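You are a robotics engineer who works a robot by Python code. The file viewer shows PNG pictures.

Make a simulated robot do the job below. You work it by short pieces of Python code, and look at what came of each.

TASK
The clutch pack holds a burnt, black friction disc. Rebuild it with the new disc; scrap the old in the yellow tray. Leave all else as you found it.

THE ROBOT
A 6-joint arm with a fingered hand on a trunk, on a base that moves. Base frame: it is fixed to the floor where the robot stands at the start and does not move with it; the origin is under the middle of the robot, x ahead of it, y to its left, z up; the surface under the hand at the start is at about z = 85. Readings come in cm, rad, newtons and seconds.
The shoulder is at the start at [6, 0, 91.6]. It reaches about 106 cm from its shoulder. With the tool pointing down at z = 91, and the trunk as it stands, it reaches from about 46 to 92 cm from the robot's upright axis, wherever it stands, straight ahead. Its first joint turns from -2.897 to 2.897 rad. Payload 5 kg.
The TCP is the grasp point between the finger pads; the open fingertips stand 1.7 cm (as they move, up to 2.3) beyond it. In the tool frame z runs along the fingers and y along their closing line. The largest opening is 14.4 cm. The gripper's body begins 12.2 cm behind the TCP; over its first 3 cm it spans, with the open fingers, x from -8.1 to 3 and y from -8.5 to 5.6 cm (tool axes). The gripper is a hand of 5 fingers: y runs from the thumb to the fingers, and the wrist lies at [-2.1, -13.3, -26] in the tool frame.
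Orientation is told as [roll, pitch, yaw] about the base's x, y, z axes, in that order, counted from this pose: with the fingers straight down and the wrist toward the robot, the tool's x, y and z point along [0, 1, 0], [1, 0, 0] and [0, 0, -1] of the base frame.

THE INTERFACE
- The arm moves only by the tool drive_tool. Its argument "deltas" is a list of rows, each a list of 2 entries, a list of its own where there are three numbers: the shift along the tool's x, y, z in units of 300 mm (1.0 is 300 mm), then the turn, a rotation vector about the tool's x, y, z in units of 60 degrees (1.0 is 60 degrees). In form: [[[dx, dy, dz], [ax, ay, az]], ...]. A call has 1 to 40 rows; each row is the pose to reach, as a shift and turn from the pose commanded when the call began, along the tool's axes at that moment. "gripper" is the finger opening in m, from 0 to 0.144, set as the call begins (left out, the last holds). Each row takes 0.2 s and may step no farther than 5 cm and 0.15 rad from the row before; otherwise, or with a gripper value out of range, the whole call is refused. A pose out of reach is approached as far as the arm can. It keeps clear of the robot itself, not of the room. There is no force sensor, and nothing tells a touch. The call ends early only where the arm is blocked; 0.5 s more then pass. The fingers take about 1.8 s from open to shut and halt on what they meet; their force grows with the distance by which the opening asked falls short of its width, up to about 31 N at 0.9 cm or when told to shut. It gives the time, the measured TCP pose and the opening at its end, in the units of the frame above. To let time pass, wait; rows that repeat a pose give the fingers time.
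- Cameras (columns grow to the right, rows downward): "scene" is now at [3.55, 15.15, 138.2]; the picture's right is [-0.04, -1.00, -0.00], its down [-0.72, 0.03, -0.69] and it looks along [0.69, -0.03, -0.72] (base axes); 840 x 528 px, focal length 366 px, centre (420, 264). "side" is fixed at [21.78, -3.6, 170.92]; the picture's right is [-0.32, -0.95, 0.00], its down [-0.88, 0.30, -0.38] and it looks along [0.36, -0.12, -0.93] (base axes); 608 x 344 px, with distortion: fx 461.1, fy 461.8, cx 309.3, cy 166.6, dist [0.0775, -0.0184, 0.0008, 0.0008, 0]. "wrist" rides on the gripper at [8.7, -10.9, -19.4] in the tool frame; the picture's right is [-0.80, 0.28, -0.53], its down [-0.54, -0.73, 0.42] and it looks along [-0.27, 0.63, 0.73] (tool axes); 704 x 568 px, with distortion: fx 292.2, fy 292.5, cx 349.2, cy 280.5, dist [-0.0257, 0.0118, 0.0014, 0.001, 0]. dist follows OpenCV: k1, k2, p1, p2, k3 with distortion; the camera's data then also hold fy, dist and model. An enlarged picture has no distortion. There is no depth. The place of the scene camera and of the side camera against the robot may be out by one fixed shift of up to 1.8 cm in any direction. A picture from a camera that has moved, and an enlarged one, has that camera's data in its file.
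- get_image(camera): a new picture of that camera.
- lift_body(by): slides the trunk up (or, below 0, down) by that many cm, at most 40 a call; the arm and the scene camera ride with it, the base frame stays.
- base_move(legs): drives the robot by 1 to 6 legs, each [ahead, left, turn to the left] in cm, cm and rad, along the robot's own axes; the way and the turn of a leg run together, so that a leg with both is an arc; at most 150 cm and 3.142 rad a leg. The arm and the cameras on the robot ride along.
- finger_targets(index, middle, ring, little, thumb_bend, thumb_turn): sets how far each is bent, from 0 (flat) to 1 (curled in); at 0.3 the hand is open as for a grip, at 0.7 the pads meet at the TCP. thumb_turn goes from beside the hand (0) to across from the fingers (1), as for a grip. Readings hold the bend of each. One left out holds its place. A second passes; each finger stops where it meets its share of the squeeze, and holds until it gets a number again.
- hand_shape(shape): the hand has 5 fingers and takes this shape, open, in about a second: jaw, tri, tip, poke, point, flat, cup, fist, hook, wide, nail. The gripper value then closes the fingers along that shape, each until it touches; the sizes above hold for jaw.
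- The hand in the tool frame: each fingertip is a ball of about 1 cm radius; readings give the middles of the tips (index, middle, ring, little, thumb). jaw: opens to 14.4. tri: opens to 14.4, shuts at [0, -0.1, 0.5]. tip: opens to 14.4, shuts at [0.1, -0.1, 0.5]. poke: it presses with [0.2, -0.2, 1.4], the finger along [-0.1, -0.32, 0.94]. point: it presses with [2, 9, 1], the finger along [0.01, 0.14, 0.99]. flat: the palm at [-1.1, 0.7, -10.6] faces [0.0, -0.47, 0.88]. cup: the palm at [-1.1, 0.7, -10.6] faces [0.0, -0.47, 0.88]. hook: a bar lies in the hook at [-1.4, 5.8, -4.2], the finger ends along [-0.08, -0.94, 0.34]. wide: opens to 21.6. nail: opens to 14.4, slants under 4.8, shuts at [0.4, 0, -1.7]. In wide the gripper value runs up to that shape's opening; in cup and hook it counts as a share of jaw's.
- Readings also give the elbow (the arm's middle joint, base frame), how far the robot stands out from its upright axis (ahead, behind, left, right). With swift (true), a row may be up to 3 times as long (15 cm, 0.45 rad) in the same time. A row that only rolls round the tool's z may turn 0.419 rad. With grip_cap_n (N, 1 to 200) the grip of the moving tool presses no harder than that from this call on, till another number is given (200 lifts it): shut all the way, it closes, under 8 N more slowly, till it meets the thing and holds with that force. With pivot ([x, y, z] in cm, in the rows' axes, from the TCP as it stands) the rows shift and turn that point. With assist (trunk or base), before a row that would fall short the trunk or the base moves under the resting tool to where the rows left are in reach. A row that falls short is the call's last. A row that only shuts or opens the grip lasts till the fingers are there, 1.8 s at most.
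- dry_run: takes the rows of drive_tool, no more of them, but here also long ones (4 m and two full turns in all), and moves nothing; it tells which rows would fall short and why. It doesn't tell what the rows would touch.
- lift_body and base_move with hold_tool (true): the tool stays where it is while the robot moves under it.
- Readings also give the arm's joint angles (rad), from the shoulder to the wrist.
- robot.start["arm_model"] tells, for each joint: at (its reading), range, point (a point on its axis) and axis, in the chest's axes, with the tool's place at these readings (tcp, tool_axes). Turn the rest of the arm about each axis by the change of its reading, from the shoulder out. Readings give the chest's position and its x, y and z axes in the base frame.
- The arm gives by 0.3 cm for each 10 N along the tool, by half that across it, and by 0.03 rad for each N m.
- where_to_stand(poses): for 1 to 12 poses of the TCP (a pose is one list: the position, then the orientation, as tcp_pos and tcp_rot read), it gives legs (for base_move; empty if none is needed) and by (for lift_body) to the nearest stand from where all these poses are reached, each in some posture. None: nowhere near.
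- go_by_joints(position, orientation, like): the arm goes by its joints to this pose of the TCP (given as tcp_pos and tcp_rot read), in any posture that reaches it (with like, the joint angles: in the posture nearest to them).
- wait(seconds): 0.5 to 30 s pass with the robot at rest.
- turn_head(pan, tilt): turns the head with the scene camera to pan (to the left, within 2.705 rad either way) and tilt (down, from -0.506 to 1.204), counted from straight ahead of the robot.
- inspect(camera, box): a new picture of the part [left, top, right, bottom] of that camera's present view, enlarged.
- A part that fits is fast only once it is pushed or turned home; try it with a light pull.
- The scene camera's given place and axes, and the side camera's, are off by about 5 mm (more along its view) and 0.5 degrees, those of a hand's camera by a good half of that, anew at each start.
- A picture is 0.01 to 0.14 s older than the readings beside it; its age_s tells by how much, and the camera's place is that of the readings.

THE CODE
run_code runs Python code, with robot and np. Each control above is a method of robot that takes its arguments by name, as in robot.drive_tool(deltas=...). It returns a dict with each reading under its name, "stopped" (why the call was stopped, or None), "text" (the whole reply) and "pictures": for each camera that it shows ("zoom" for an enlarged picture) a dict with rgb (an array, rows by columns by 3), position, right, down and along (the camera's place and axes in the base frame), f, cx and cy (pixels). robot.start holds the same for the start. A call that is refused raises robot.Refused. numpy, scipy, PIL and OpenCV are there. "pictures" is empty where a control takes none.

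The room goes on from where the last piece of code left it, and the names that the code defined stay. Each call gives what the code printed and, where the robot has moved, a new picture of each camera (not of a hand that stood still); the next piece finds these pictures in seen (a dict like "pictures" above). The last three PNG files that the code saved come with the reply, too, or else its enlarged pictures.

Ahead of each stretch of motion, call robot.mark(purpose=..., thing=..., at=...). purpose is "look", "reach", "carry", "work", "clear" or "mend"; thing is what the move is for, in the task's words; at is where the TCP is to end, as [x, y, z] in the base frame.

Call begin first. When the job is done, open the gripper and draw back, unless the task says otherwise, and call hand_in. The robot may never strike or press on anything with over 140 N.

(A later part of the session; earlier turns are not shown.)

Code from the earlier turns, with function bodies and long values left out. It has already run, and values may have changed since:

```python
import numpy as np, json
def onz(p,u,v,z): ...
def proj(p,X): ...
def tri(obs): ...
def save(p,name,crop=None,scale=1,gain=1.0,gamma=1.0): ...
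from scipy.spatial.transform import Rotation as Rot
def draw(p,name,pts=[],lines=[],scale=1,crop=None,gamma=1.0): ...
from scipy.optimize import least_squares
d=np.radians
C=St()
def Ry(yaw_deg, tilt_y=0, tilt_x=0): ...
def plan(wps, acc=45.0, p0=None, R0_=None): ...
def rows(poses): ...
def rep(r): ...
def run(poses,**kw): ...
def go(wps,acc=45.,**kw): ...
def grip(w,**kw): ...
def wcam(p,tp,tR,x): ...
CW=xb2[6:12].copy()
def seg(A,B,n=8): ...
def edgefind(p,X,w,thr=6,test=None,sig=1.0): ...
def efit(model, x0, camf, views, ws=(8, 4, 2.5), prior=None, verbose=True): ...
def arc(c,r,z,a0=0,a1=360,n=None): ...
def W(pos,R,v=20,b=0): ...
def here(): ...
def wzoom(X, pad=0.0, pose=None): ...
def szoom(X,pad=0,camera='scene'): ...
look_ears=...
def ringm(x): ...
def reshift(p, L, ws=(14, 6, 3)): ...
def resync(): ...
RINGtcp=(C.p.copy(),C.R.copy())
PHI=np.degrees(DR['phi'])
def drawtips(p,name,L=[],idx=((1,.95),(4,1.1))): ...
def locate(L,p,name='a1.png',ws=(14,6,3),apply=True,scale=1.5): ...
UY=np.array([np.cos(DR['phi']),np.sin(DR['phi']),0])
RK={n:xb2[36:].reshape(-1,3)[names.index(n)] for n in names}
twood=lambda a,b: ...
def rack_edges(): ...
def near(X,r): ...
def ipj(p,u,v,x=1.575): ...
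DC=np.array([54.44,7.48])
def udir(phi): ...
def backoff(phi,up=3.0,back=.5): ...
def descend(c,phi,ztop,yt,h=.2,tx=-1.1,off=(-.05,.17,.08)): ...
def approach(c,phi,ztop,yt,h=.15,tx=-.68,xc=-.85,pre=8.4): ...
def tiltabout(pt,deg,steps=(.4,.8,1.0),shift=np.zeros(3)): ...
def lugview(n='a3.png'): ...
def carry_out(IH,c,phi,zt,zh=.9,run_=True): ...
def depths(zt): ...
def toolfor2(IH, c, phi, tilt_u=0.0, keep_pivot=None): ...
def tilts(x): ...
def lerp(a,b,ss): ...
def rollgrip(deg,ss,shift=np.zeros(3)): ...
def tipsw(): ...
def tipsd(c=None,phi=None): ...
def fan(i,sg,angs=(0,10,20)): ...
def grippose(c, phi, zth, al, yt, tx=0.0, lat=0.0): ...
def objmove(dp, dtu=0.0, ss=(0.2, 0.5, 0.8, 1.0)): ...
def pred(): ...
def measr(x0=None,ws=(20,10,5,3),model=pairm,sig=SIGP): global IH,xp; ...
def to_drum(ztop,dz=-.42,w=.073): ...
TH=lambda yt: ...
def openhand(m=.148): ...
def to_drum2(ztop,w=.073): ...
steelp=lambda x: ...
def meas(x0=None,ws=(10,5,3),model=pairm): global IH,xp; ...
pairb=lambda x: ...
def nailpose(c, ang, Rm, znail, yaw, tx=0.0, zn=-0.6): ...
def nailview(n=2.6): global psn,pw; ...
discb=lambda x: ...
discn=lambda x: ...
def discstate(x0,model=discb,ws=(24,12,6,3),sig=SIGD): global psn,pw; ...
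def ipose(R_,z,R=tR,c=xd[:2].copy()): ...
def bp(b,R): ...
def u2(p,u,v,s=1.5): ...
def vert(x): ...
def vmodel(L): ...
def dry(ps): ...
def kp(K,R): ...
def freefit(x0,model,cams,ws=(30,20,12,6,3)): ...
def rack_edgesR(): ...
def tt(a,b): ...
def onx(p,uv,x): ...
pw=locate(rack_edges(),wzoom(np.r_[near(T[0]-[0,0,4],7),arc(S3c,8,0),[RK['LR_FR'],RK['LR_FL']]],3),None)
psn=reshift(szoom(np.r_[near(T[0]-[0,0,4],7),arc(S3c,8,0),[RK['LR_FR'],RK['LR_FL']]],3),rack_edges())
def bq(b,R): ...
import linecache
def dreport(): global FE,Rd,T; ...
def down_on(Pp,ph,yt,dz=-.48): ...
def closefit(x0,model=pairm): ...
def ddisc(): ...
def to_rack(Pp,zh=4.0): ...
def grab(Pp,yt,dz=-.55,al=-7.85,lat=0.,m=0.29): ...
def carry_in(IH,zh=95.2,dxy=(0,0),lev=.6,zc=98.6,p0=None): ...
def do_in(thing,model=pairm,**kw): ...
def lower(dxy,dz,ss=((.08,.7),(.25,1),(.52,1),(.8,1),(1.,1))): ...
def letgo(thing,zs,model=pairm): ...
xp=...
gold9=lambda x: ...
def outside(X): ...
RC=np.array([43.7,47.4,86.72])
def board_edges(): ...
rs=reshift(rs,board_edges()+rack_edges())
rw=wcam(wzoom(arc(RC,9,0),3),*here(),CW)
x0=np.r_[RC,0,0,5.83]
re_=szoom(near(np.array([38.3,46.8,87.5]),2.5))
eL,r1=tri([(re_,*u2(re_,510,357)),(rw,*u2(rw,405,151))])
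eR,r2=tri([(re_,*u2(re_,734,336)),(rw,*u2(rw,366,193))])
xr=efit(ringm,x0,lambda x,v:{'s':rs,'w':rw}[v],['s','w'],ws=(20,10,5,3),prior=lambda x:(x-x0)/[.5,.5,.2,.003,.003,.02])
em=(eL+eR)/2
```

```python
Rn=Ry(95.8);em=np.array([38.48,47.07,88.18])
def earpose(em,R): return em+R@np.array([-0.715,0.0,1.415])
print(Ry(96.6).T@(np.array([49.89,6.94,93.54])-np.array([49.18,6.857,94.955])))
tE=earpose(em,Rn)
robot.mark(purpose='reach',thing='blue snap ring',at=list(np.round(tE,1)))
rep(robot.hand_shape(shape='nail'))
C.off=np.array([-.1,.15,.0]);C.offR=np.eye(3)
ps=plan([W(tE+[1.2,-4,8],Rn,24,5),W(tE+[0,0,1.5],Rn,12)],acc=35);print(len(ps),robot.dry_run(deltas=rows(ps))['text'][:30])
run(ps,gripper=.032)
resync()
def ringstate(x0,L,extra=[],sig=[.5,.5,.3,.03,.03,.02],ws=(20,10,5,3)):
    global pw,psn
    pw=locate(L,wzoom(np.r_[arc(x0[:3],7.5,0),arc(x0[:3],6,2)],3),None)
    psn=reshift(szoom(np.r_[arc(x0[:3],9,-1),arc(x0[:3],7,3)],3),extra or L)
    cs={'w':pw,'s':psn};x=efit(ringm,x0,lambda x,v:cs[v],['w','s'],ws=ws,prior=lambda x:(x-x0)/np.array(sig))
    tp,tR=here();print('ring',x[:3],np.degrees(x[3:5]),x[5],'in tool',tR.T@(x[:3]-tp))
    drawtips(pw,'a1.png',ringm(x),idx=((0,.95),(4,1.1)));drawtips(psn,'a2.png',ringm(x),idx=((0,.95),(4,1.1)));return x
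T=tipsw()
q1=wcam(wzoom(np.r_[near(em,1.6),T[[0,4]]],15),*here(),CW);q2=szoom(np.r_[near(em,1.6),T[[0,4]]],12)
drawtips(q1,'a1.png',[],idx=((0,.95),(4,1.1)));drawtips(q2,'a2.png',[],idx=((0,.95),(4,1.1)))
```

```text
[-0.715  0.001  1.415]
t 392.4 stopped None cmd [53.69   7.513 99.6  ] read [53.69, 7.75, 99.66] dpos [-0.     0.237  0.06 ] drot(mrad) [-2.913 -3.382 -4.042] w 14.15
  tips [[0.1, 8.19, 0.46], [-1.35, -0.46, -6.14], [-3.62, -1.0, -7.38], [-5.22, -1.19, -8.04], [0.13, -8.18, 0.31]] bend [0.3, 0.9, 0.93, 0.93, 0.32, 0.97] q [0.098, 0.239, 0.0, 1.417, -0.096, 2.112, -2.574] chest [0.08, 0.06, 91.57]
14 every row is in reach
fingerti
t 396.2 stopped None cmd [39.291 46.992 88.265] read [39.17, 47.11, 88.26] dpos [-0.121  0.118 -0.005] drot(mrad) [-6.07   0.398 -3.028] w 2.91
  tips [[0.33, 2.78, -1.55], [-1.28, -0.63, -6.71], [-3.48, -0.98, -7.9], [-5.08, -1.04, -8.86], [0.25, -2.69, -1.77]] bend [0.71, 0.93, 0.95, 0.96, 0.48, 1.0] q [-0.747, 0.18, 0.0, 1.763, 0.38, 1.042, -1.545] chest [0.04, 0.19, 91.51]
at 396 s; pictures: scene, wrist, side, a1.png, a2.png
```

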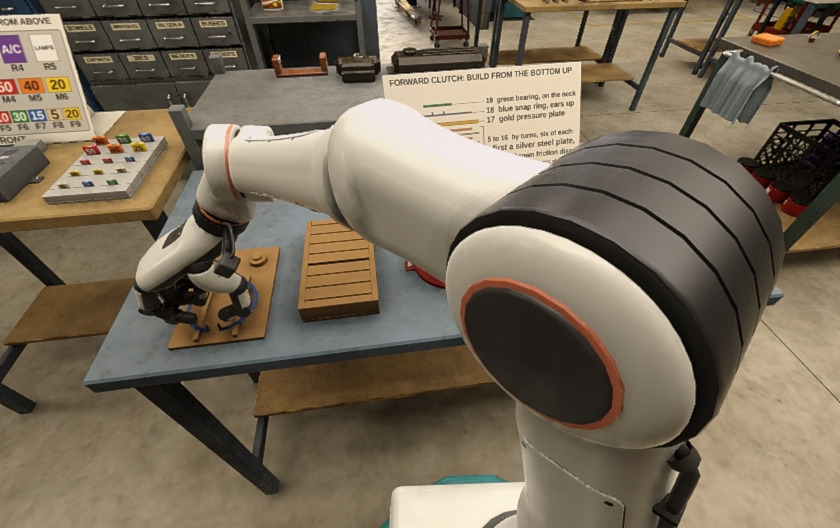

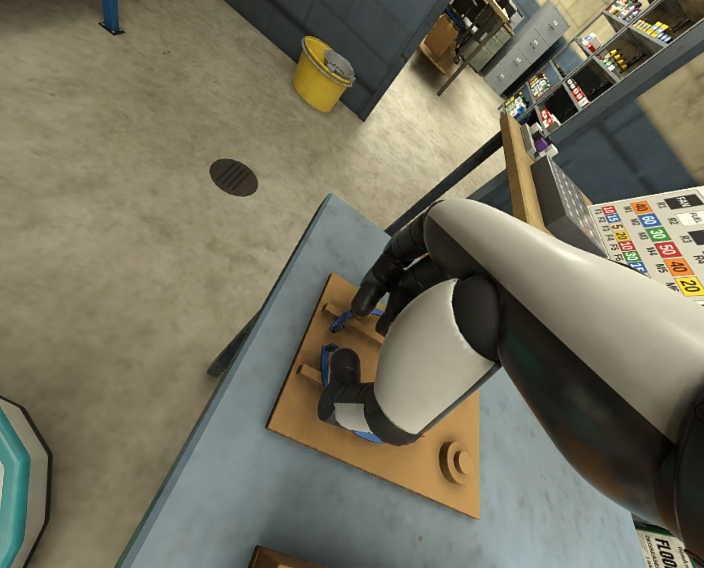

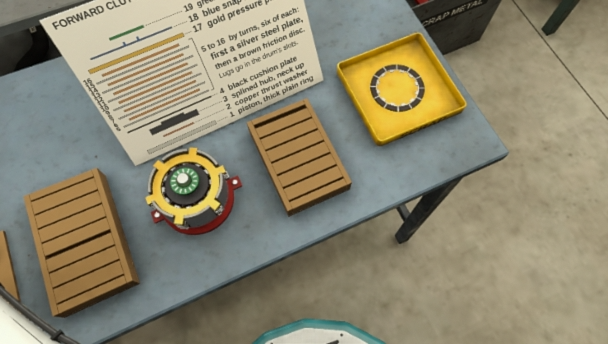

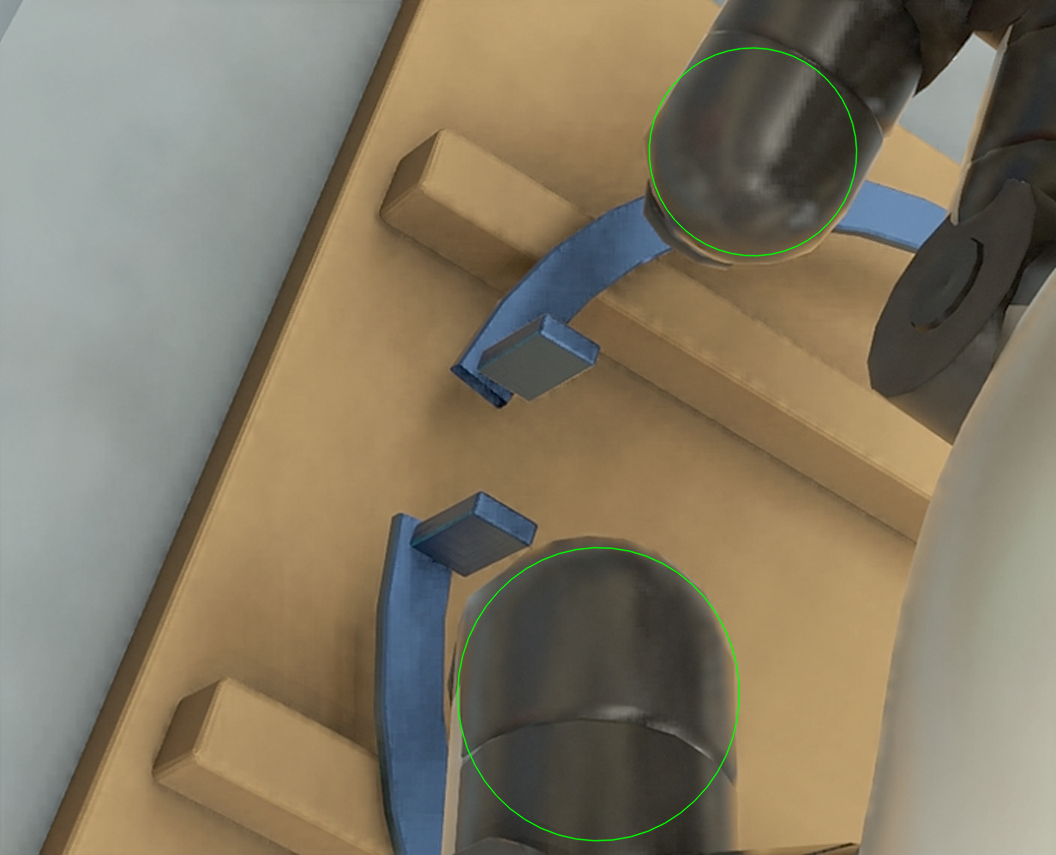

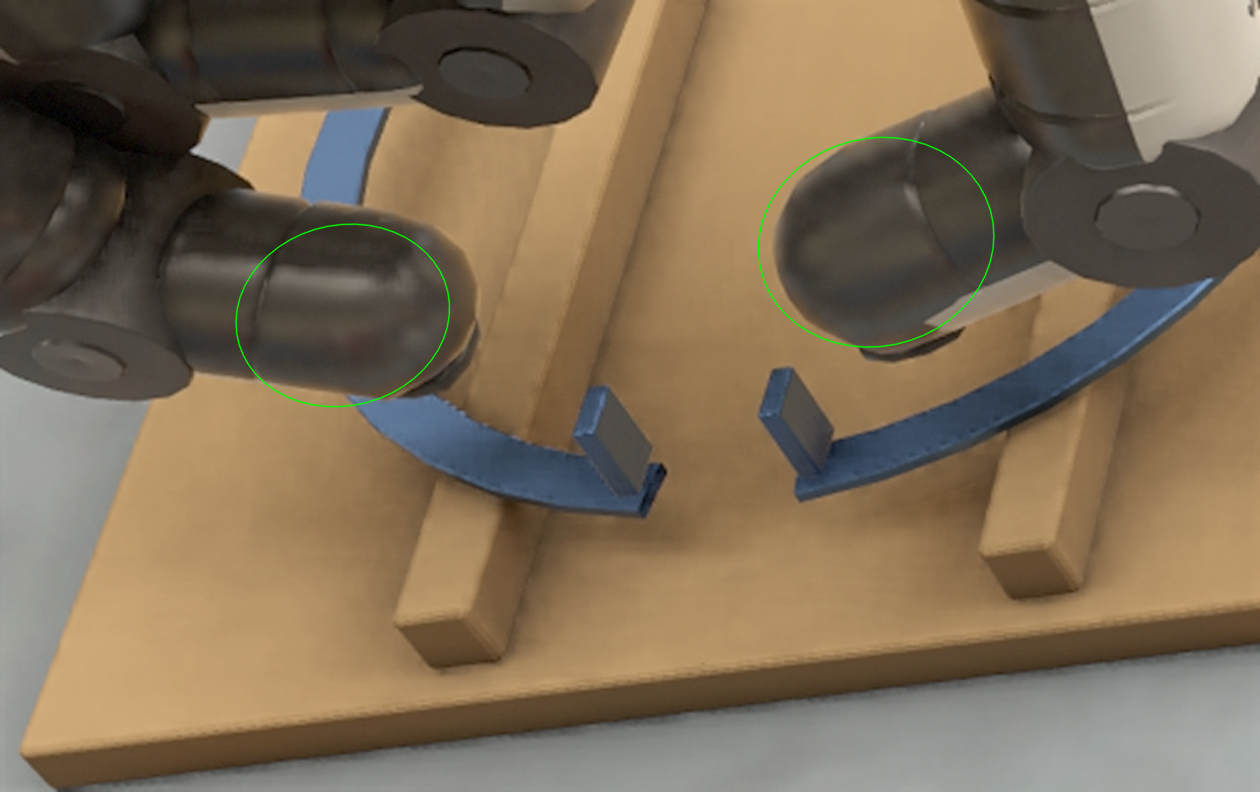

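```python
import inspect as _i
print(tri([(q1,*u2(q1,570,335)),(q2,*u2(q2,592,411))]))
print(tri([(q1,*u2(q1,507,514)),(q2,*u2(q2,777,392))]))
print(em, tE, C.p, C.off, here())
```

```text
(array([38.212, 47.794, 88.547]), [0.1, 0.1])
(array([38.485, 46.028, 88.39 ]), [0.12, 0.12])
[38.48 47.07 88.18] [39.191 47.142 86.765] [39.291 46.992 88.265] [-0.1   0.15  0.  ] (array([39.191, 47.142, 88.265]), array([[-0.995, -0.096,  0.001],
       [-0.096,  0.995, -0.003],
       [-0.   , -0.003, -1.   ]]))
at 396 s; pictures: none, as the robot has not moved
```

```python
for q,pts in [(q1,[(570,335),(507,514)]),(q2,[(592,411),(777,392)])]:
    print([onz(q,*u2(q,*uv),88.2) for uv in pts])
q1,q2=look_ears(em[None])
print(C.last['fingertips'])
print(tipsw() if callable(tipsw) else tipsw)
```

```text
[array([38.349, 48.147, 88.2  ]), array([38.549, 46.272, 88.2  ])]
[array([38.421, 47.902, 88.2  ]), array([38.606, 46.007, 88.2  ])]
[[0.33, 2.78, -1.55], [-1.28, -0.63, -6.71], [-3.48, -0.98, -7.9], [-5.08, -1.04, -8.86], [0.25, -2.69, -1.77]]
[[38.595 49.882 89.806]
 [40.522 46.659 94.977]
 [42.745 46.525 96.169]
 [44.343 46.622 97.13 ]
 [39.2   44.446 90.043]]
at 396 s; pictures: a2.png, a3.png
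```

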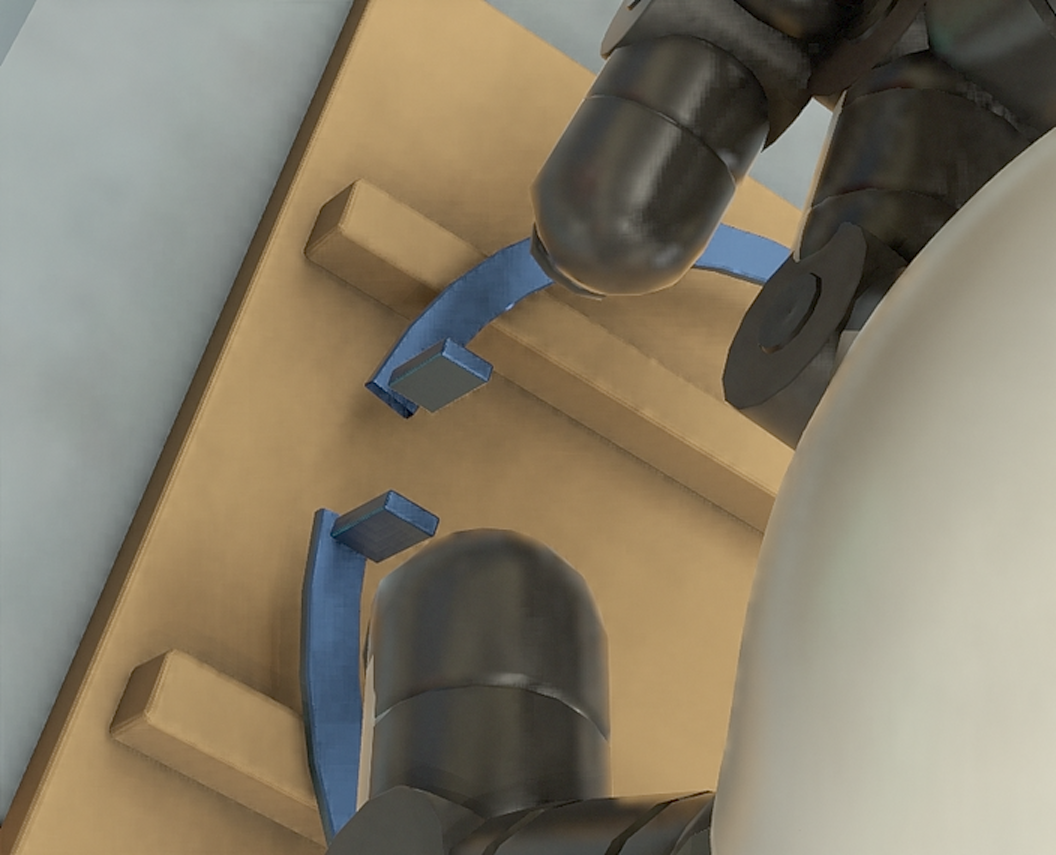

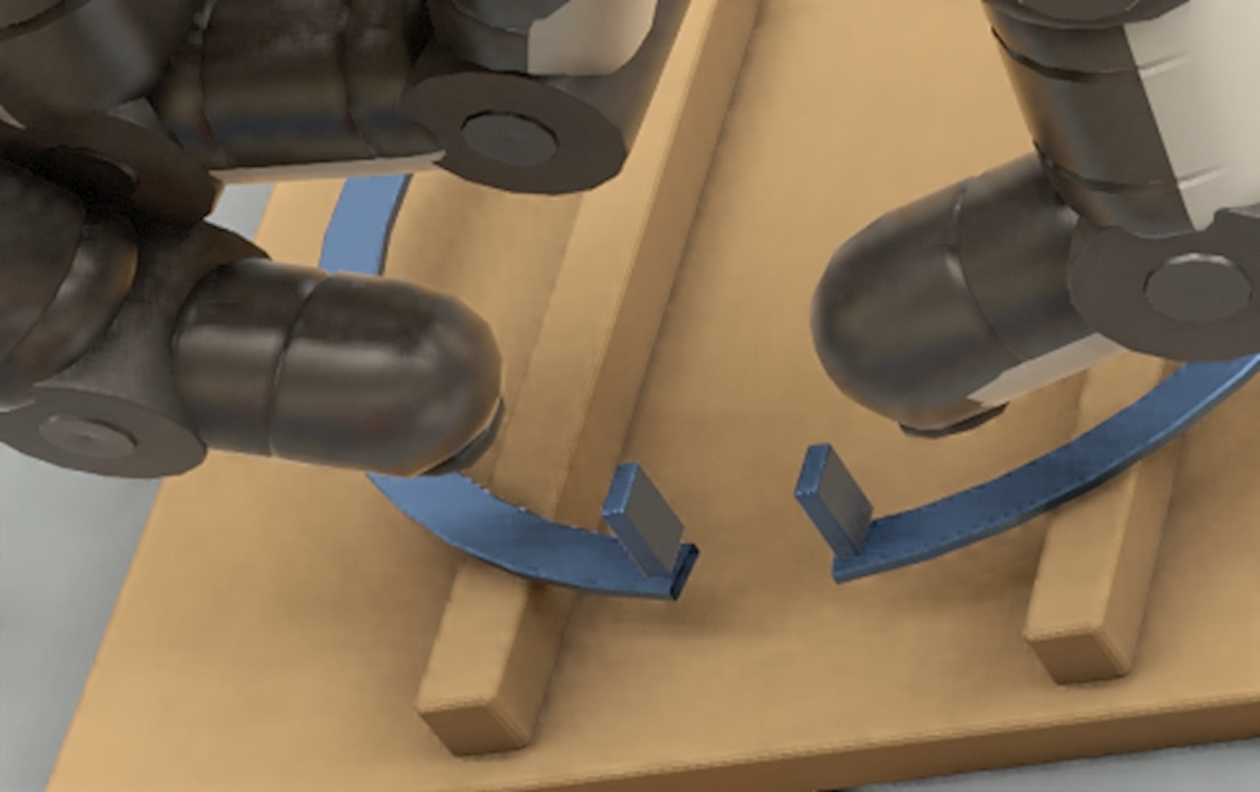

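```python
em=np.array([38.47,47.14,88.18]);tE=earpose(em,Rn)
robot.mark(purpose='reach',thing='snap ring',at=[float(v) for v in tE])
go([W(tE,Rn,5)])
r=grip(0,grip_cap_n=25)
r=robot.wait(seconds=0.5);rep(r)
q1,q2=look_ears(em[None])
print(r['text'])
```

```text
t 397.3 stopped None cmd [39.281 47.062 86.765] read [39.18, 47.03, 86.8] dpos [-0.101 -0.032  0.035] drot(mrad) [ 0.023 -1.276  0.94 ] w 2.91
  tips [[0.33, 2.78, -1.55], [-1.28, -0.63, -6.71], [-3.48, -0.98, -7.9], [-5.08, -1.04, -8.86], [0.25, -2.69, -1.77]] bend [0.71, 0.93, 0.95, 0.96, 0.48, 1.0] q [-0.744, 0.195, 0.0, 1.782, 0.421, 1.014, -1.585] chest [0.04, 0.19, 91.51]
t 398.8 stopped None cmd [39.281 47.062 86.765] read [39.19, 47.01, 86.84] dpos [-0.091 -0.052  0.075] drot(mrad) [-1.965 -1.489  0.942] w 1.38
  tips [[0.41, 1.58, -1.59], [-1.13, -0.61, -7.49], [-3.5, -1.01, -8.44], [-5.07, -1.0, -9.43], [0.26, -1.9, -1.81]] bend [0.73, 0.97, 0.98, 0.99, 0.51, 1.0] q [-0.744, 0.195, 0.0, 1.782, 0.419, 1.014, -1.583] chest [0.04, 0.19, 91.51]
t 399.3 stopped None cmd [39.281 47.062 86.765] read [39.21, 47.15, 86.86] dpos [-0.071  0.088  0.095] drot(mrad) [-1.965 -1.489  0.942] w 1.37
  tips [[0.41, 1.58, -1.59], [-1.2, -0.59, -8.1], [-3.53, -0.86, -9.14], [-5.15, -0.9, -9.88], [0.26, -1.9, -1.81]] bend [0.73, 1.0, 1.0, 1.0, 0.51, 1.0] q [-0.744, 0.195, 0.0, 1.78, 0.417, 1.016, -1.583] chest [0.04, 0.18, 91.51]
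t: 399.3
tcp_pos: [39.21, 47.15, 86.86]
tcp_rot: [-0.001, -0.001, 1.678]
width: 1.37
shape: nail
bend: [0.73, 1.0, 1.0, 1.0, 0.51, 1.0]
fingertips: [[0.41, 1.58, -1.59], [-1.2, -0.59, -8.1], [-3.53, -0.86, -9.14], [-5.15, -0.9, -9.88], [0.26, -1.9, -1.81]]
joint angles: [-0.744, 0.195, 0.0, 1.78, 0.417, 1.016, -1.583]
elbow: [14.11, 6.95, 125.42]
trunk travel left (down, up): [-32.5, 26.5]
robot x, y, heading: [-0.13, -0.08, -0.001]
stands out: [48.9, 31.9, 54.5, 31.9]
chest position: [0.04, 0.18, 91.51]
chest axes: [[1.0, 0.0, -0.0005], [0.0, 1.0, -0.0013], [0.0005, 0.0013, 1.0]]
head pan, tilt: [-0.038, 0.806]
at 399 s; pictures: scene, wrist, side, a2.png, a3.png
```

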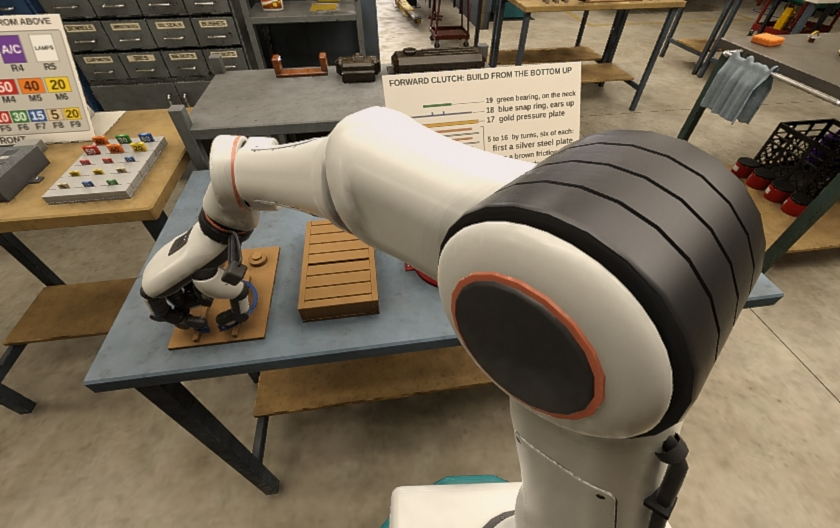

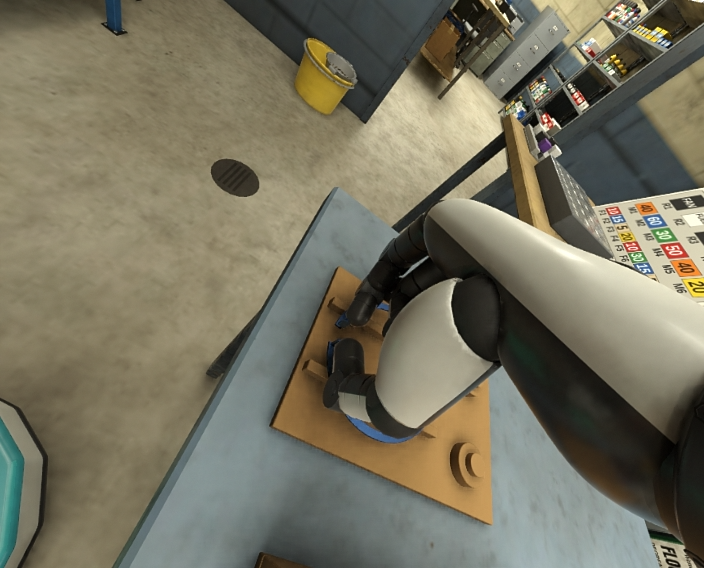

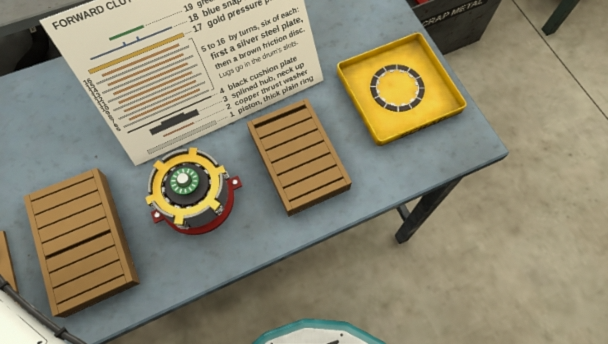

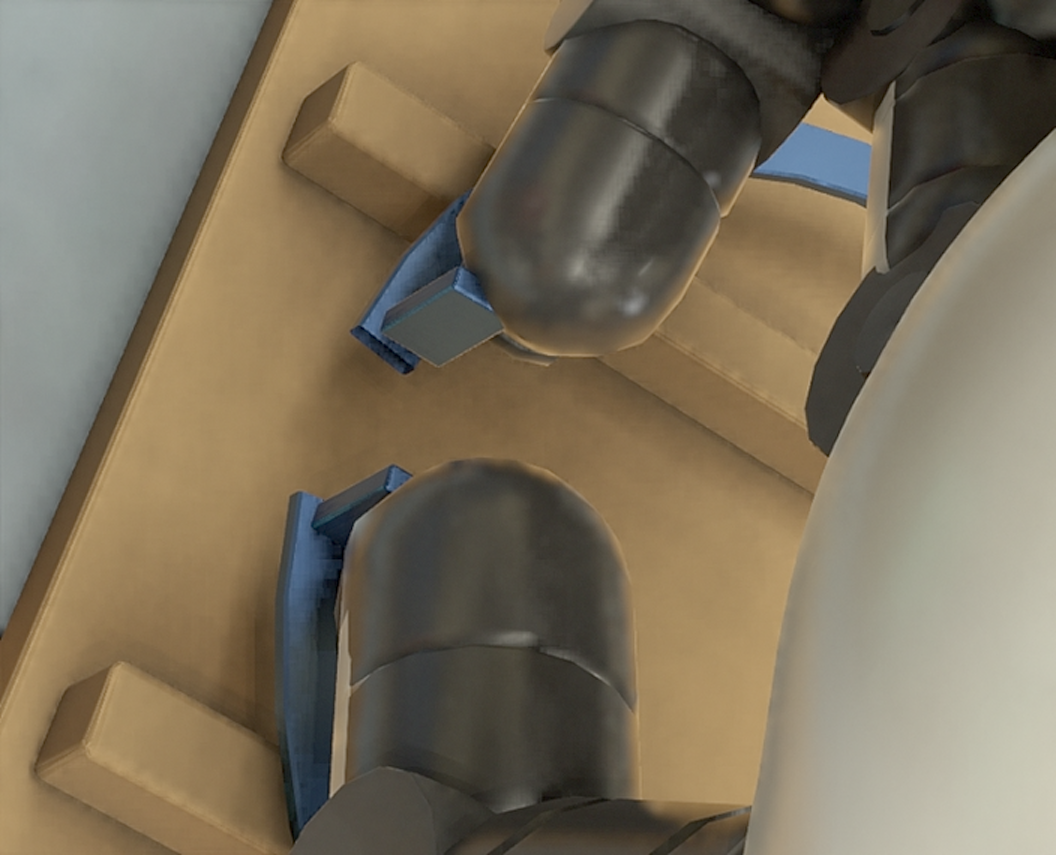

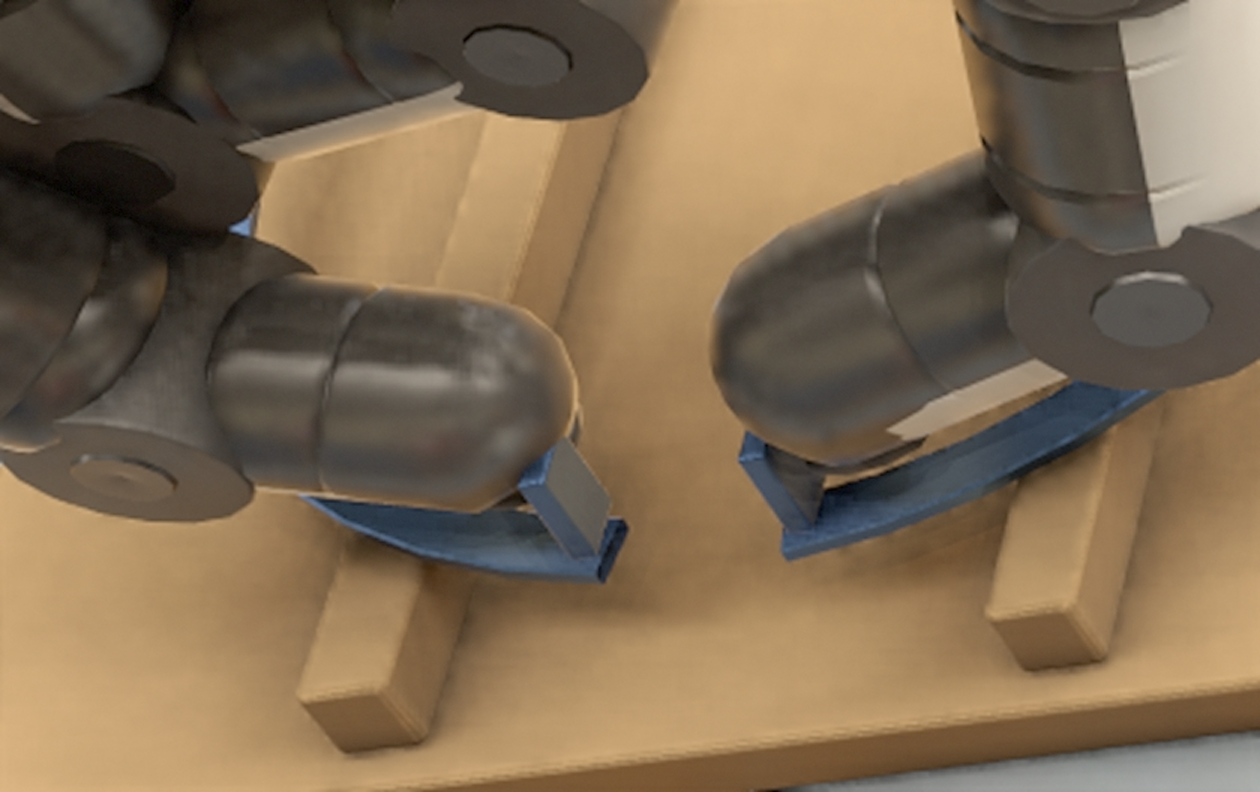

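```python
robot.mark(purpose='carry',thing='snap ring',at=[49.89,6.94,93.54])
p0=C.p.copy()
go([(p0+[0,0,.8],C.R,2.5,0),(p0+[0,0,1.6],C.R,4,0)])
q1,q2=look_ears(em[None]+[0,0,1.6])
```

```text
t 400.1 stopped None cmd [39.281 47.062 88.365] read [39.4, 47.26, 88.49] dpos [0.119 0.198 0.125] drot(mrad) [ 0.023 -1.276  0.94 ] w 1.32
  tips [[0.41, 1.58, -1.59], [-1.18, -0.33, -8.21], [-3.46, -0.66, -9.25], [-5.29, -0.74, -10.07], [0.46, -1.9, -1.78]] bend [0.73, 1.0, 1.0, 1.0, 0.51, 1.0] q [-0.745, 0.183, 0.0, 1.758, 0.391, 1.047, -1.562] chest [0.04, 0.19, 91.51]
at 400 s; pictures: scene, wrist, side, a2.png, a3.png
```

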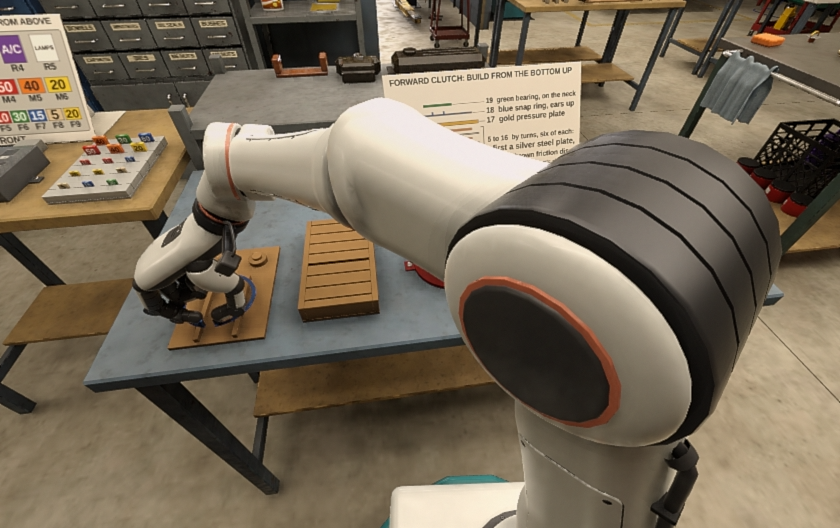

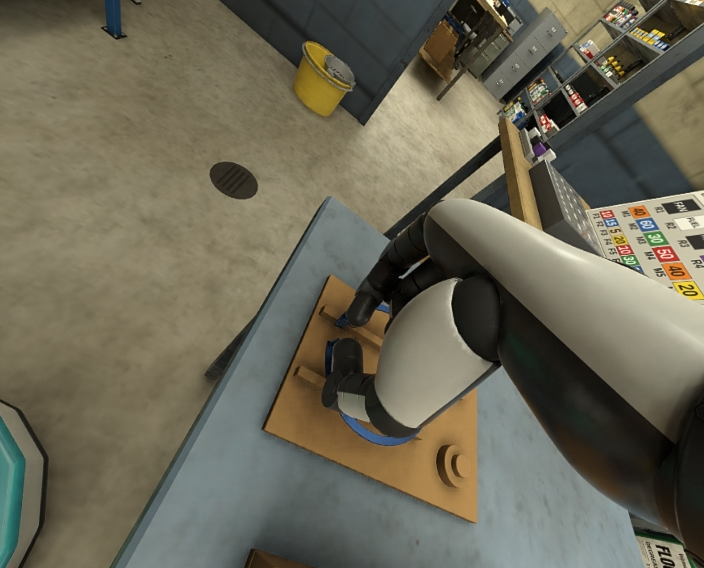

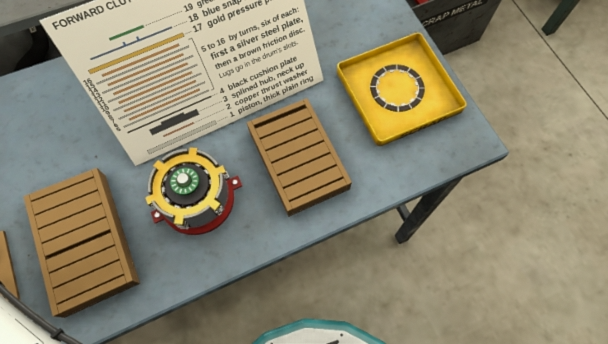

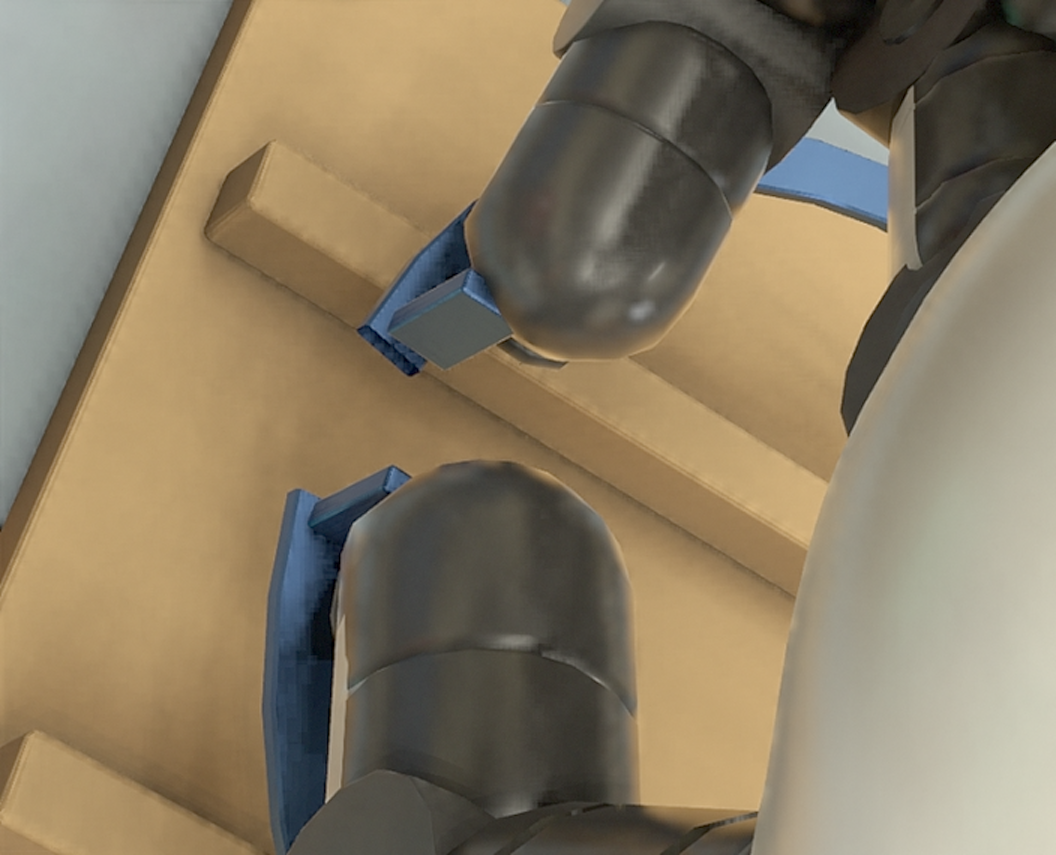

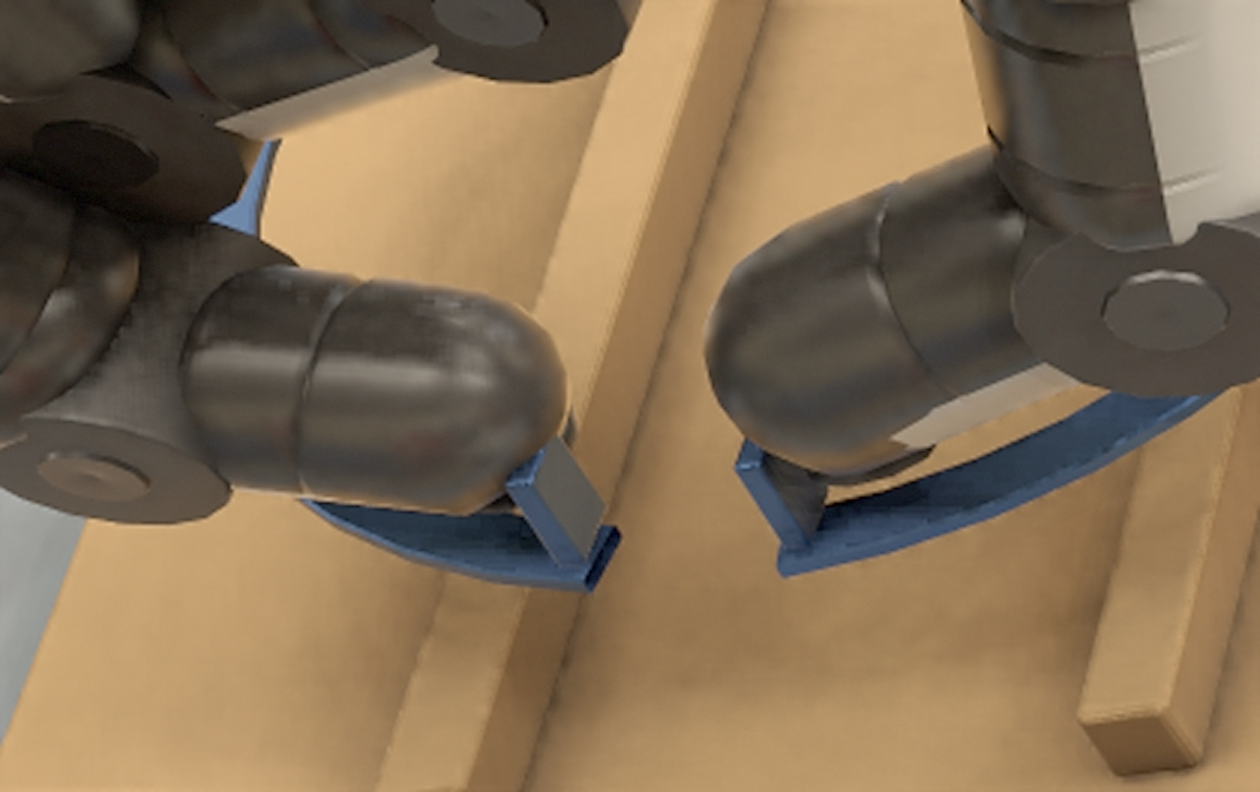

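```python
tp,tR=here()
x0=np.r_[tp+tR@np.array([-4.47,0,0.2]),0,0,5.83]
print(x0)
try:
    xr=ringstate(x0,board_edges())
except Exception as e:
    import traceback;traceback.print_exc()
```

```text
[43.628 47.664 88.165  0.     0.     5.83 ]
n 72 med 0.07 inl 1.0
tool corr [0.122 0.009 0.027] [ 0.569  0.043 -2.168] off [0.022 0.159 0.027] offR [ 3.588 -2.237 -3.231]
n 48 med 0.17 inl 1.0
shift [ 0.349 -1.234]
n 128 med 0.65 inl 0.85
ring [44.088 47.72  87.851] [4.328 1.892] 5.814984548674665 in tool [-4.809  0.     0.553]
at 400 s; pictures: a1.png, a2.png
```

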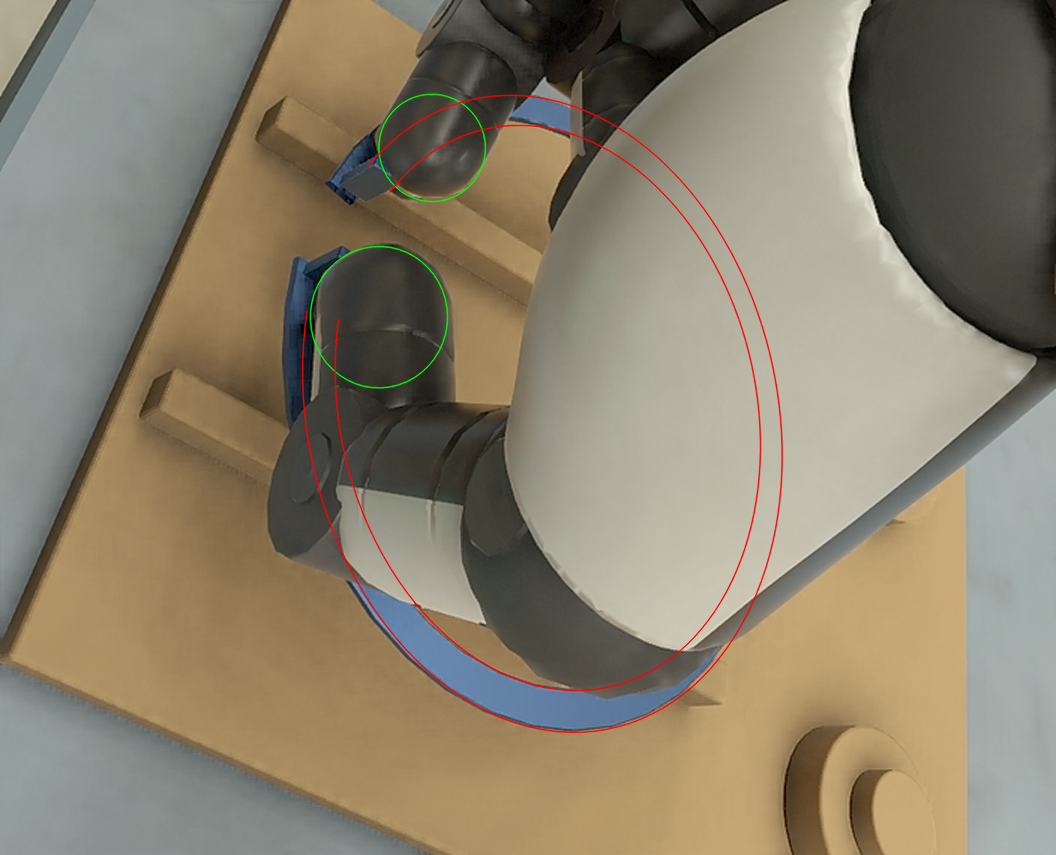

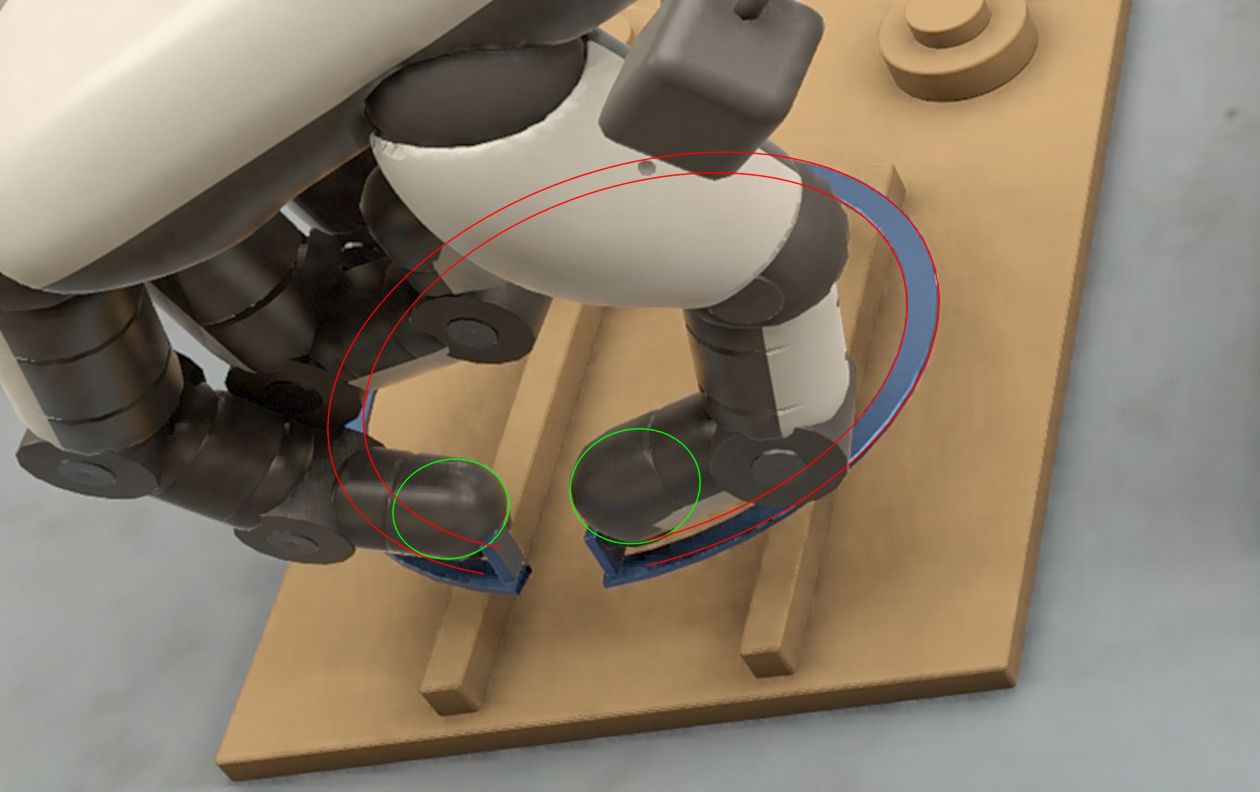

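```python
def isblue2(c):
    r,g,b=[float(v) for v in c[:3]];return (b-r)>max(10,0.27*b) and b>g*1.04
tb2=lambda a,b:isblue2(a) and not isblue2(b)
def ringsil(x,cam,a0=197,a1=533):
    out=[]
    Rm=Rot.from_rotvec([x[3],x[4],0]).as_matrix();cl=(np.array(cam['position'])-x[:3])@Rm
    a=d(np.linspace(a0,a1,170));u=np.c_[np.cos(a),np.sin(a)]
    for nm,R_,sg in (('o',x[5],1),('i',x[5]-0.655,-1)):
        facing=sg*((cl[:2]-R_*u)*u).sum(1)>0
        X=np.c_[R_*u,np.where(facing,0,.22)]
        out.append((nm,x[:3]+X@Rm.T,tb2))
    return out
def ringfit2(cs,x0,ws=(22,12,6,3),sig=[.5,.5,.5,.05,.05,.02]):
    x=np.array(x0,float)
    for w_ in ws:
        M=[]
        for v,p in cs.items():
            for j,(nm,X,test) in enumerate(ringsil(x,p)):
                E=edgefind(p,X,w_,test=lambda a,b:tb2(a,b) or tb2(b,a)) if False else edgefind(p,X if nm=='o' else X,w_,test=test)
                if E: M.append((v,j,np.array([e[0] for e in E]),np.array([e[1] for e in E]),np.array([e[2] for e in E])))
        def ff(x):
            mm={v:ringsil(x,p) for v,p in cs.items()}
            return np.concatenate([((proj(cs[v],mm[v][j][1][ii])-q)*n).sum(1) for v,j,ii,q,n in M]+[(x-x0)/np.array(sig)])
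        o=least_squares(ff,x,loss='cauchy',f_scale=max(.8,w_/5),x_scale='jac');x=o.x
    print('n',len(o.fun),'med',np.median(np.abs(o.fun)).round(2),'inl',np.mean(np.abs(o.fun)<1.5).round(2))
    tp,tR=here();print('ring',x[:3],np.degrees(x[3:5]),x[5],'in tool',tR.T@(x[:3]-tp))
    for i,(v,p) in enumerate(cs.items()):
        pts=[]
        draw(p,'a%d.png'%(i+1),lines=[(X,(255,0,0)) for _,X,_ in ringsil(x,p)],scale=1.5,gamma=.65)
    return x
tp,tR=here()
xr=ringfit2({'w':pw,'s':psn},np.r_[tp+tR@np.array([-4.47,0,0.45]),d(2),d(3),5.83])
```

```text
n 197 med 0.59 inl 0.67
ring [43.646 47.468 88.202] [1.249 1.699] 5.834579281090252 in tool [-4.344 -0.202  0.199]
at 400 s; pictures: a1.png, a2.png
```

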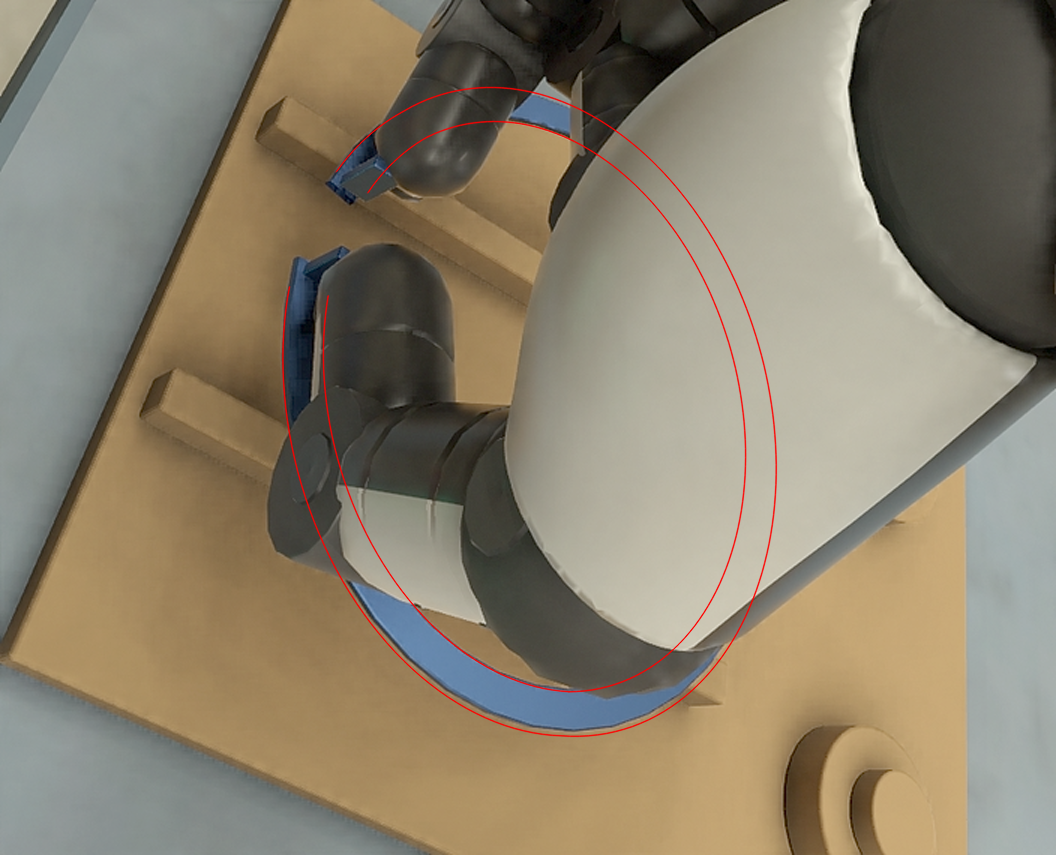

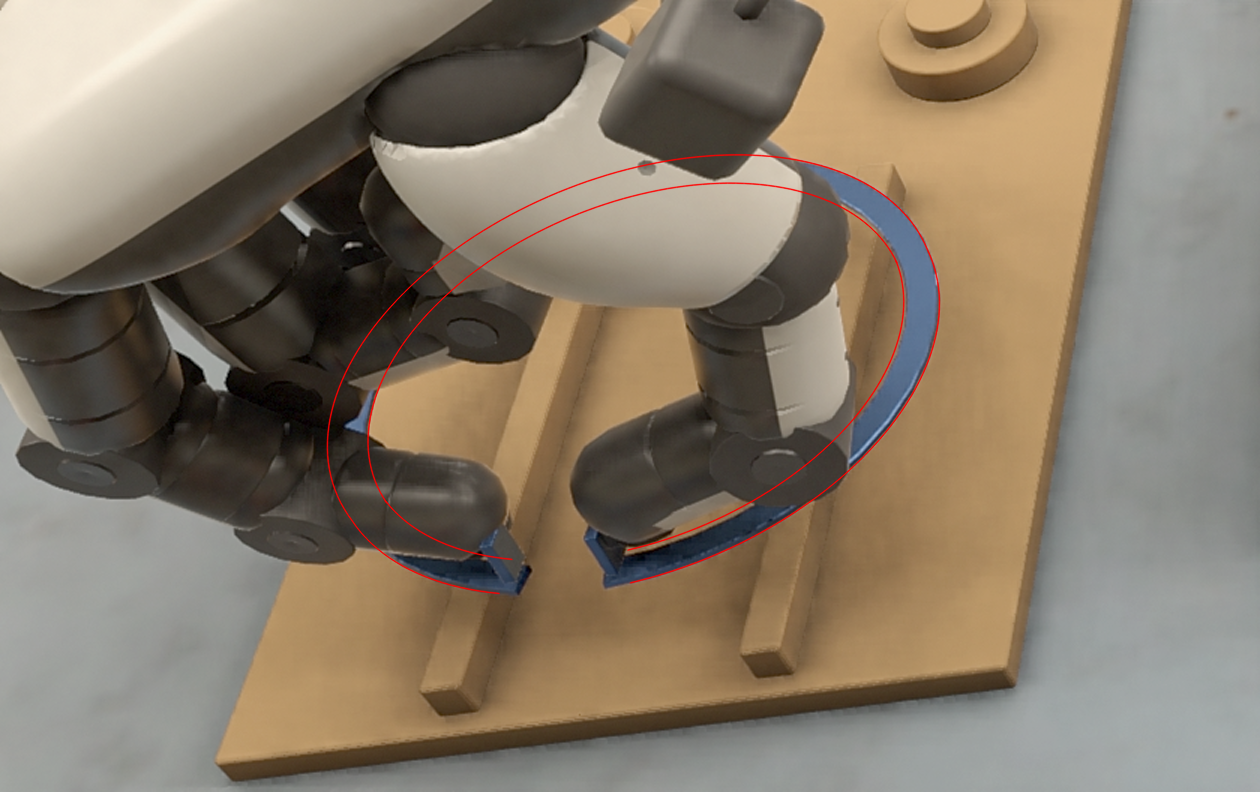

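```python
def ringsil(x,cam,a0=197,a1=533):
    out=[]
    Rm=Rot.from_rotvec([x[3],x[4],0]).as_matrix();cl=(np.array(cam['position'])-x[:3])@Rm
    a=d(np.linspace(a0,a1,170));u=np.c_[np.cos(a),np.sin(a)]
    for nm,R_,sg in (('o',x[5],1),('i',x[6],-1)):
        facing=sg*((cl[:2]-R_*u)*u).sum(1)>0
        X=np.c_[R_*u,np.where(facing,0,x[7])]
        out.append((nm,x[:3]+X@Rm.T,tb2))
    return out
xr=ringfit2({'w':pw,'s':psn},np.r_[xr[:5],5.8,5.2,.18],ws=(10,6,4,3),sig=[.5,.5,.5,.05,.05,.1,.1,.05]);print(xr)
```

```text
n 214 med 0.43 inl 0.87
ring [44.033 47.799 87.785] [1.731 1.321] 5.895502050460994 in tool [-4.762  0.084  0.619]
[44.033 47.799 87.785  0.03   0.023  5.896  5.294  0.155]
at 400 s; pictures: a1.png, a2.png
```

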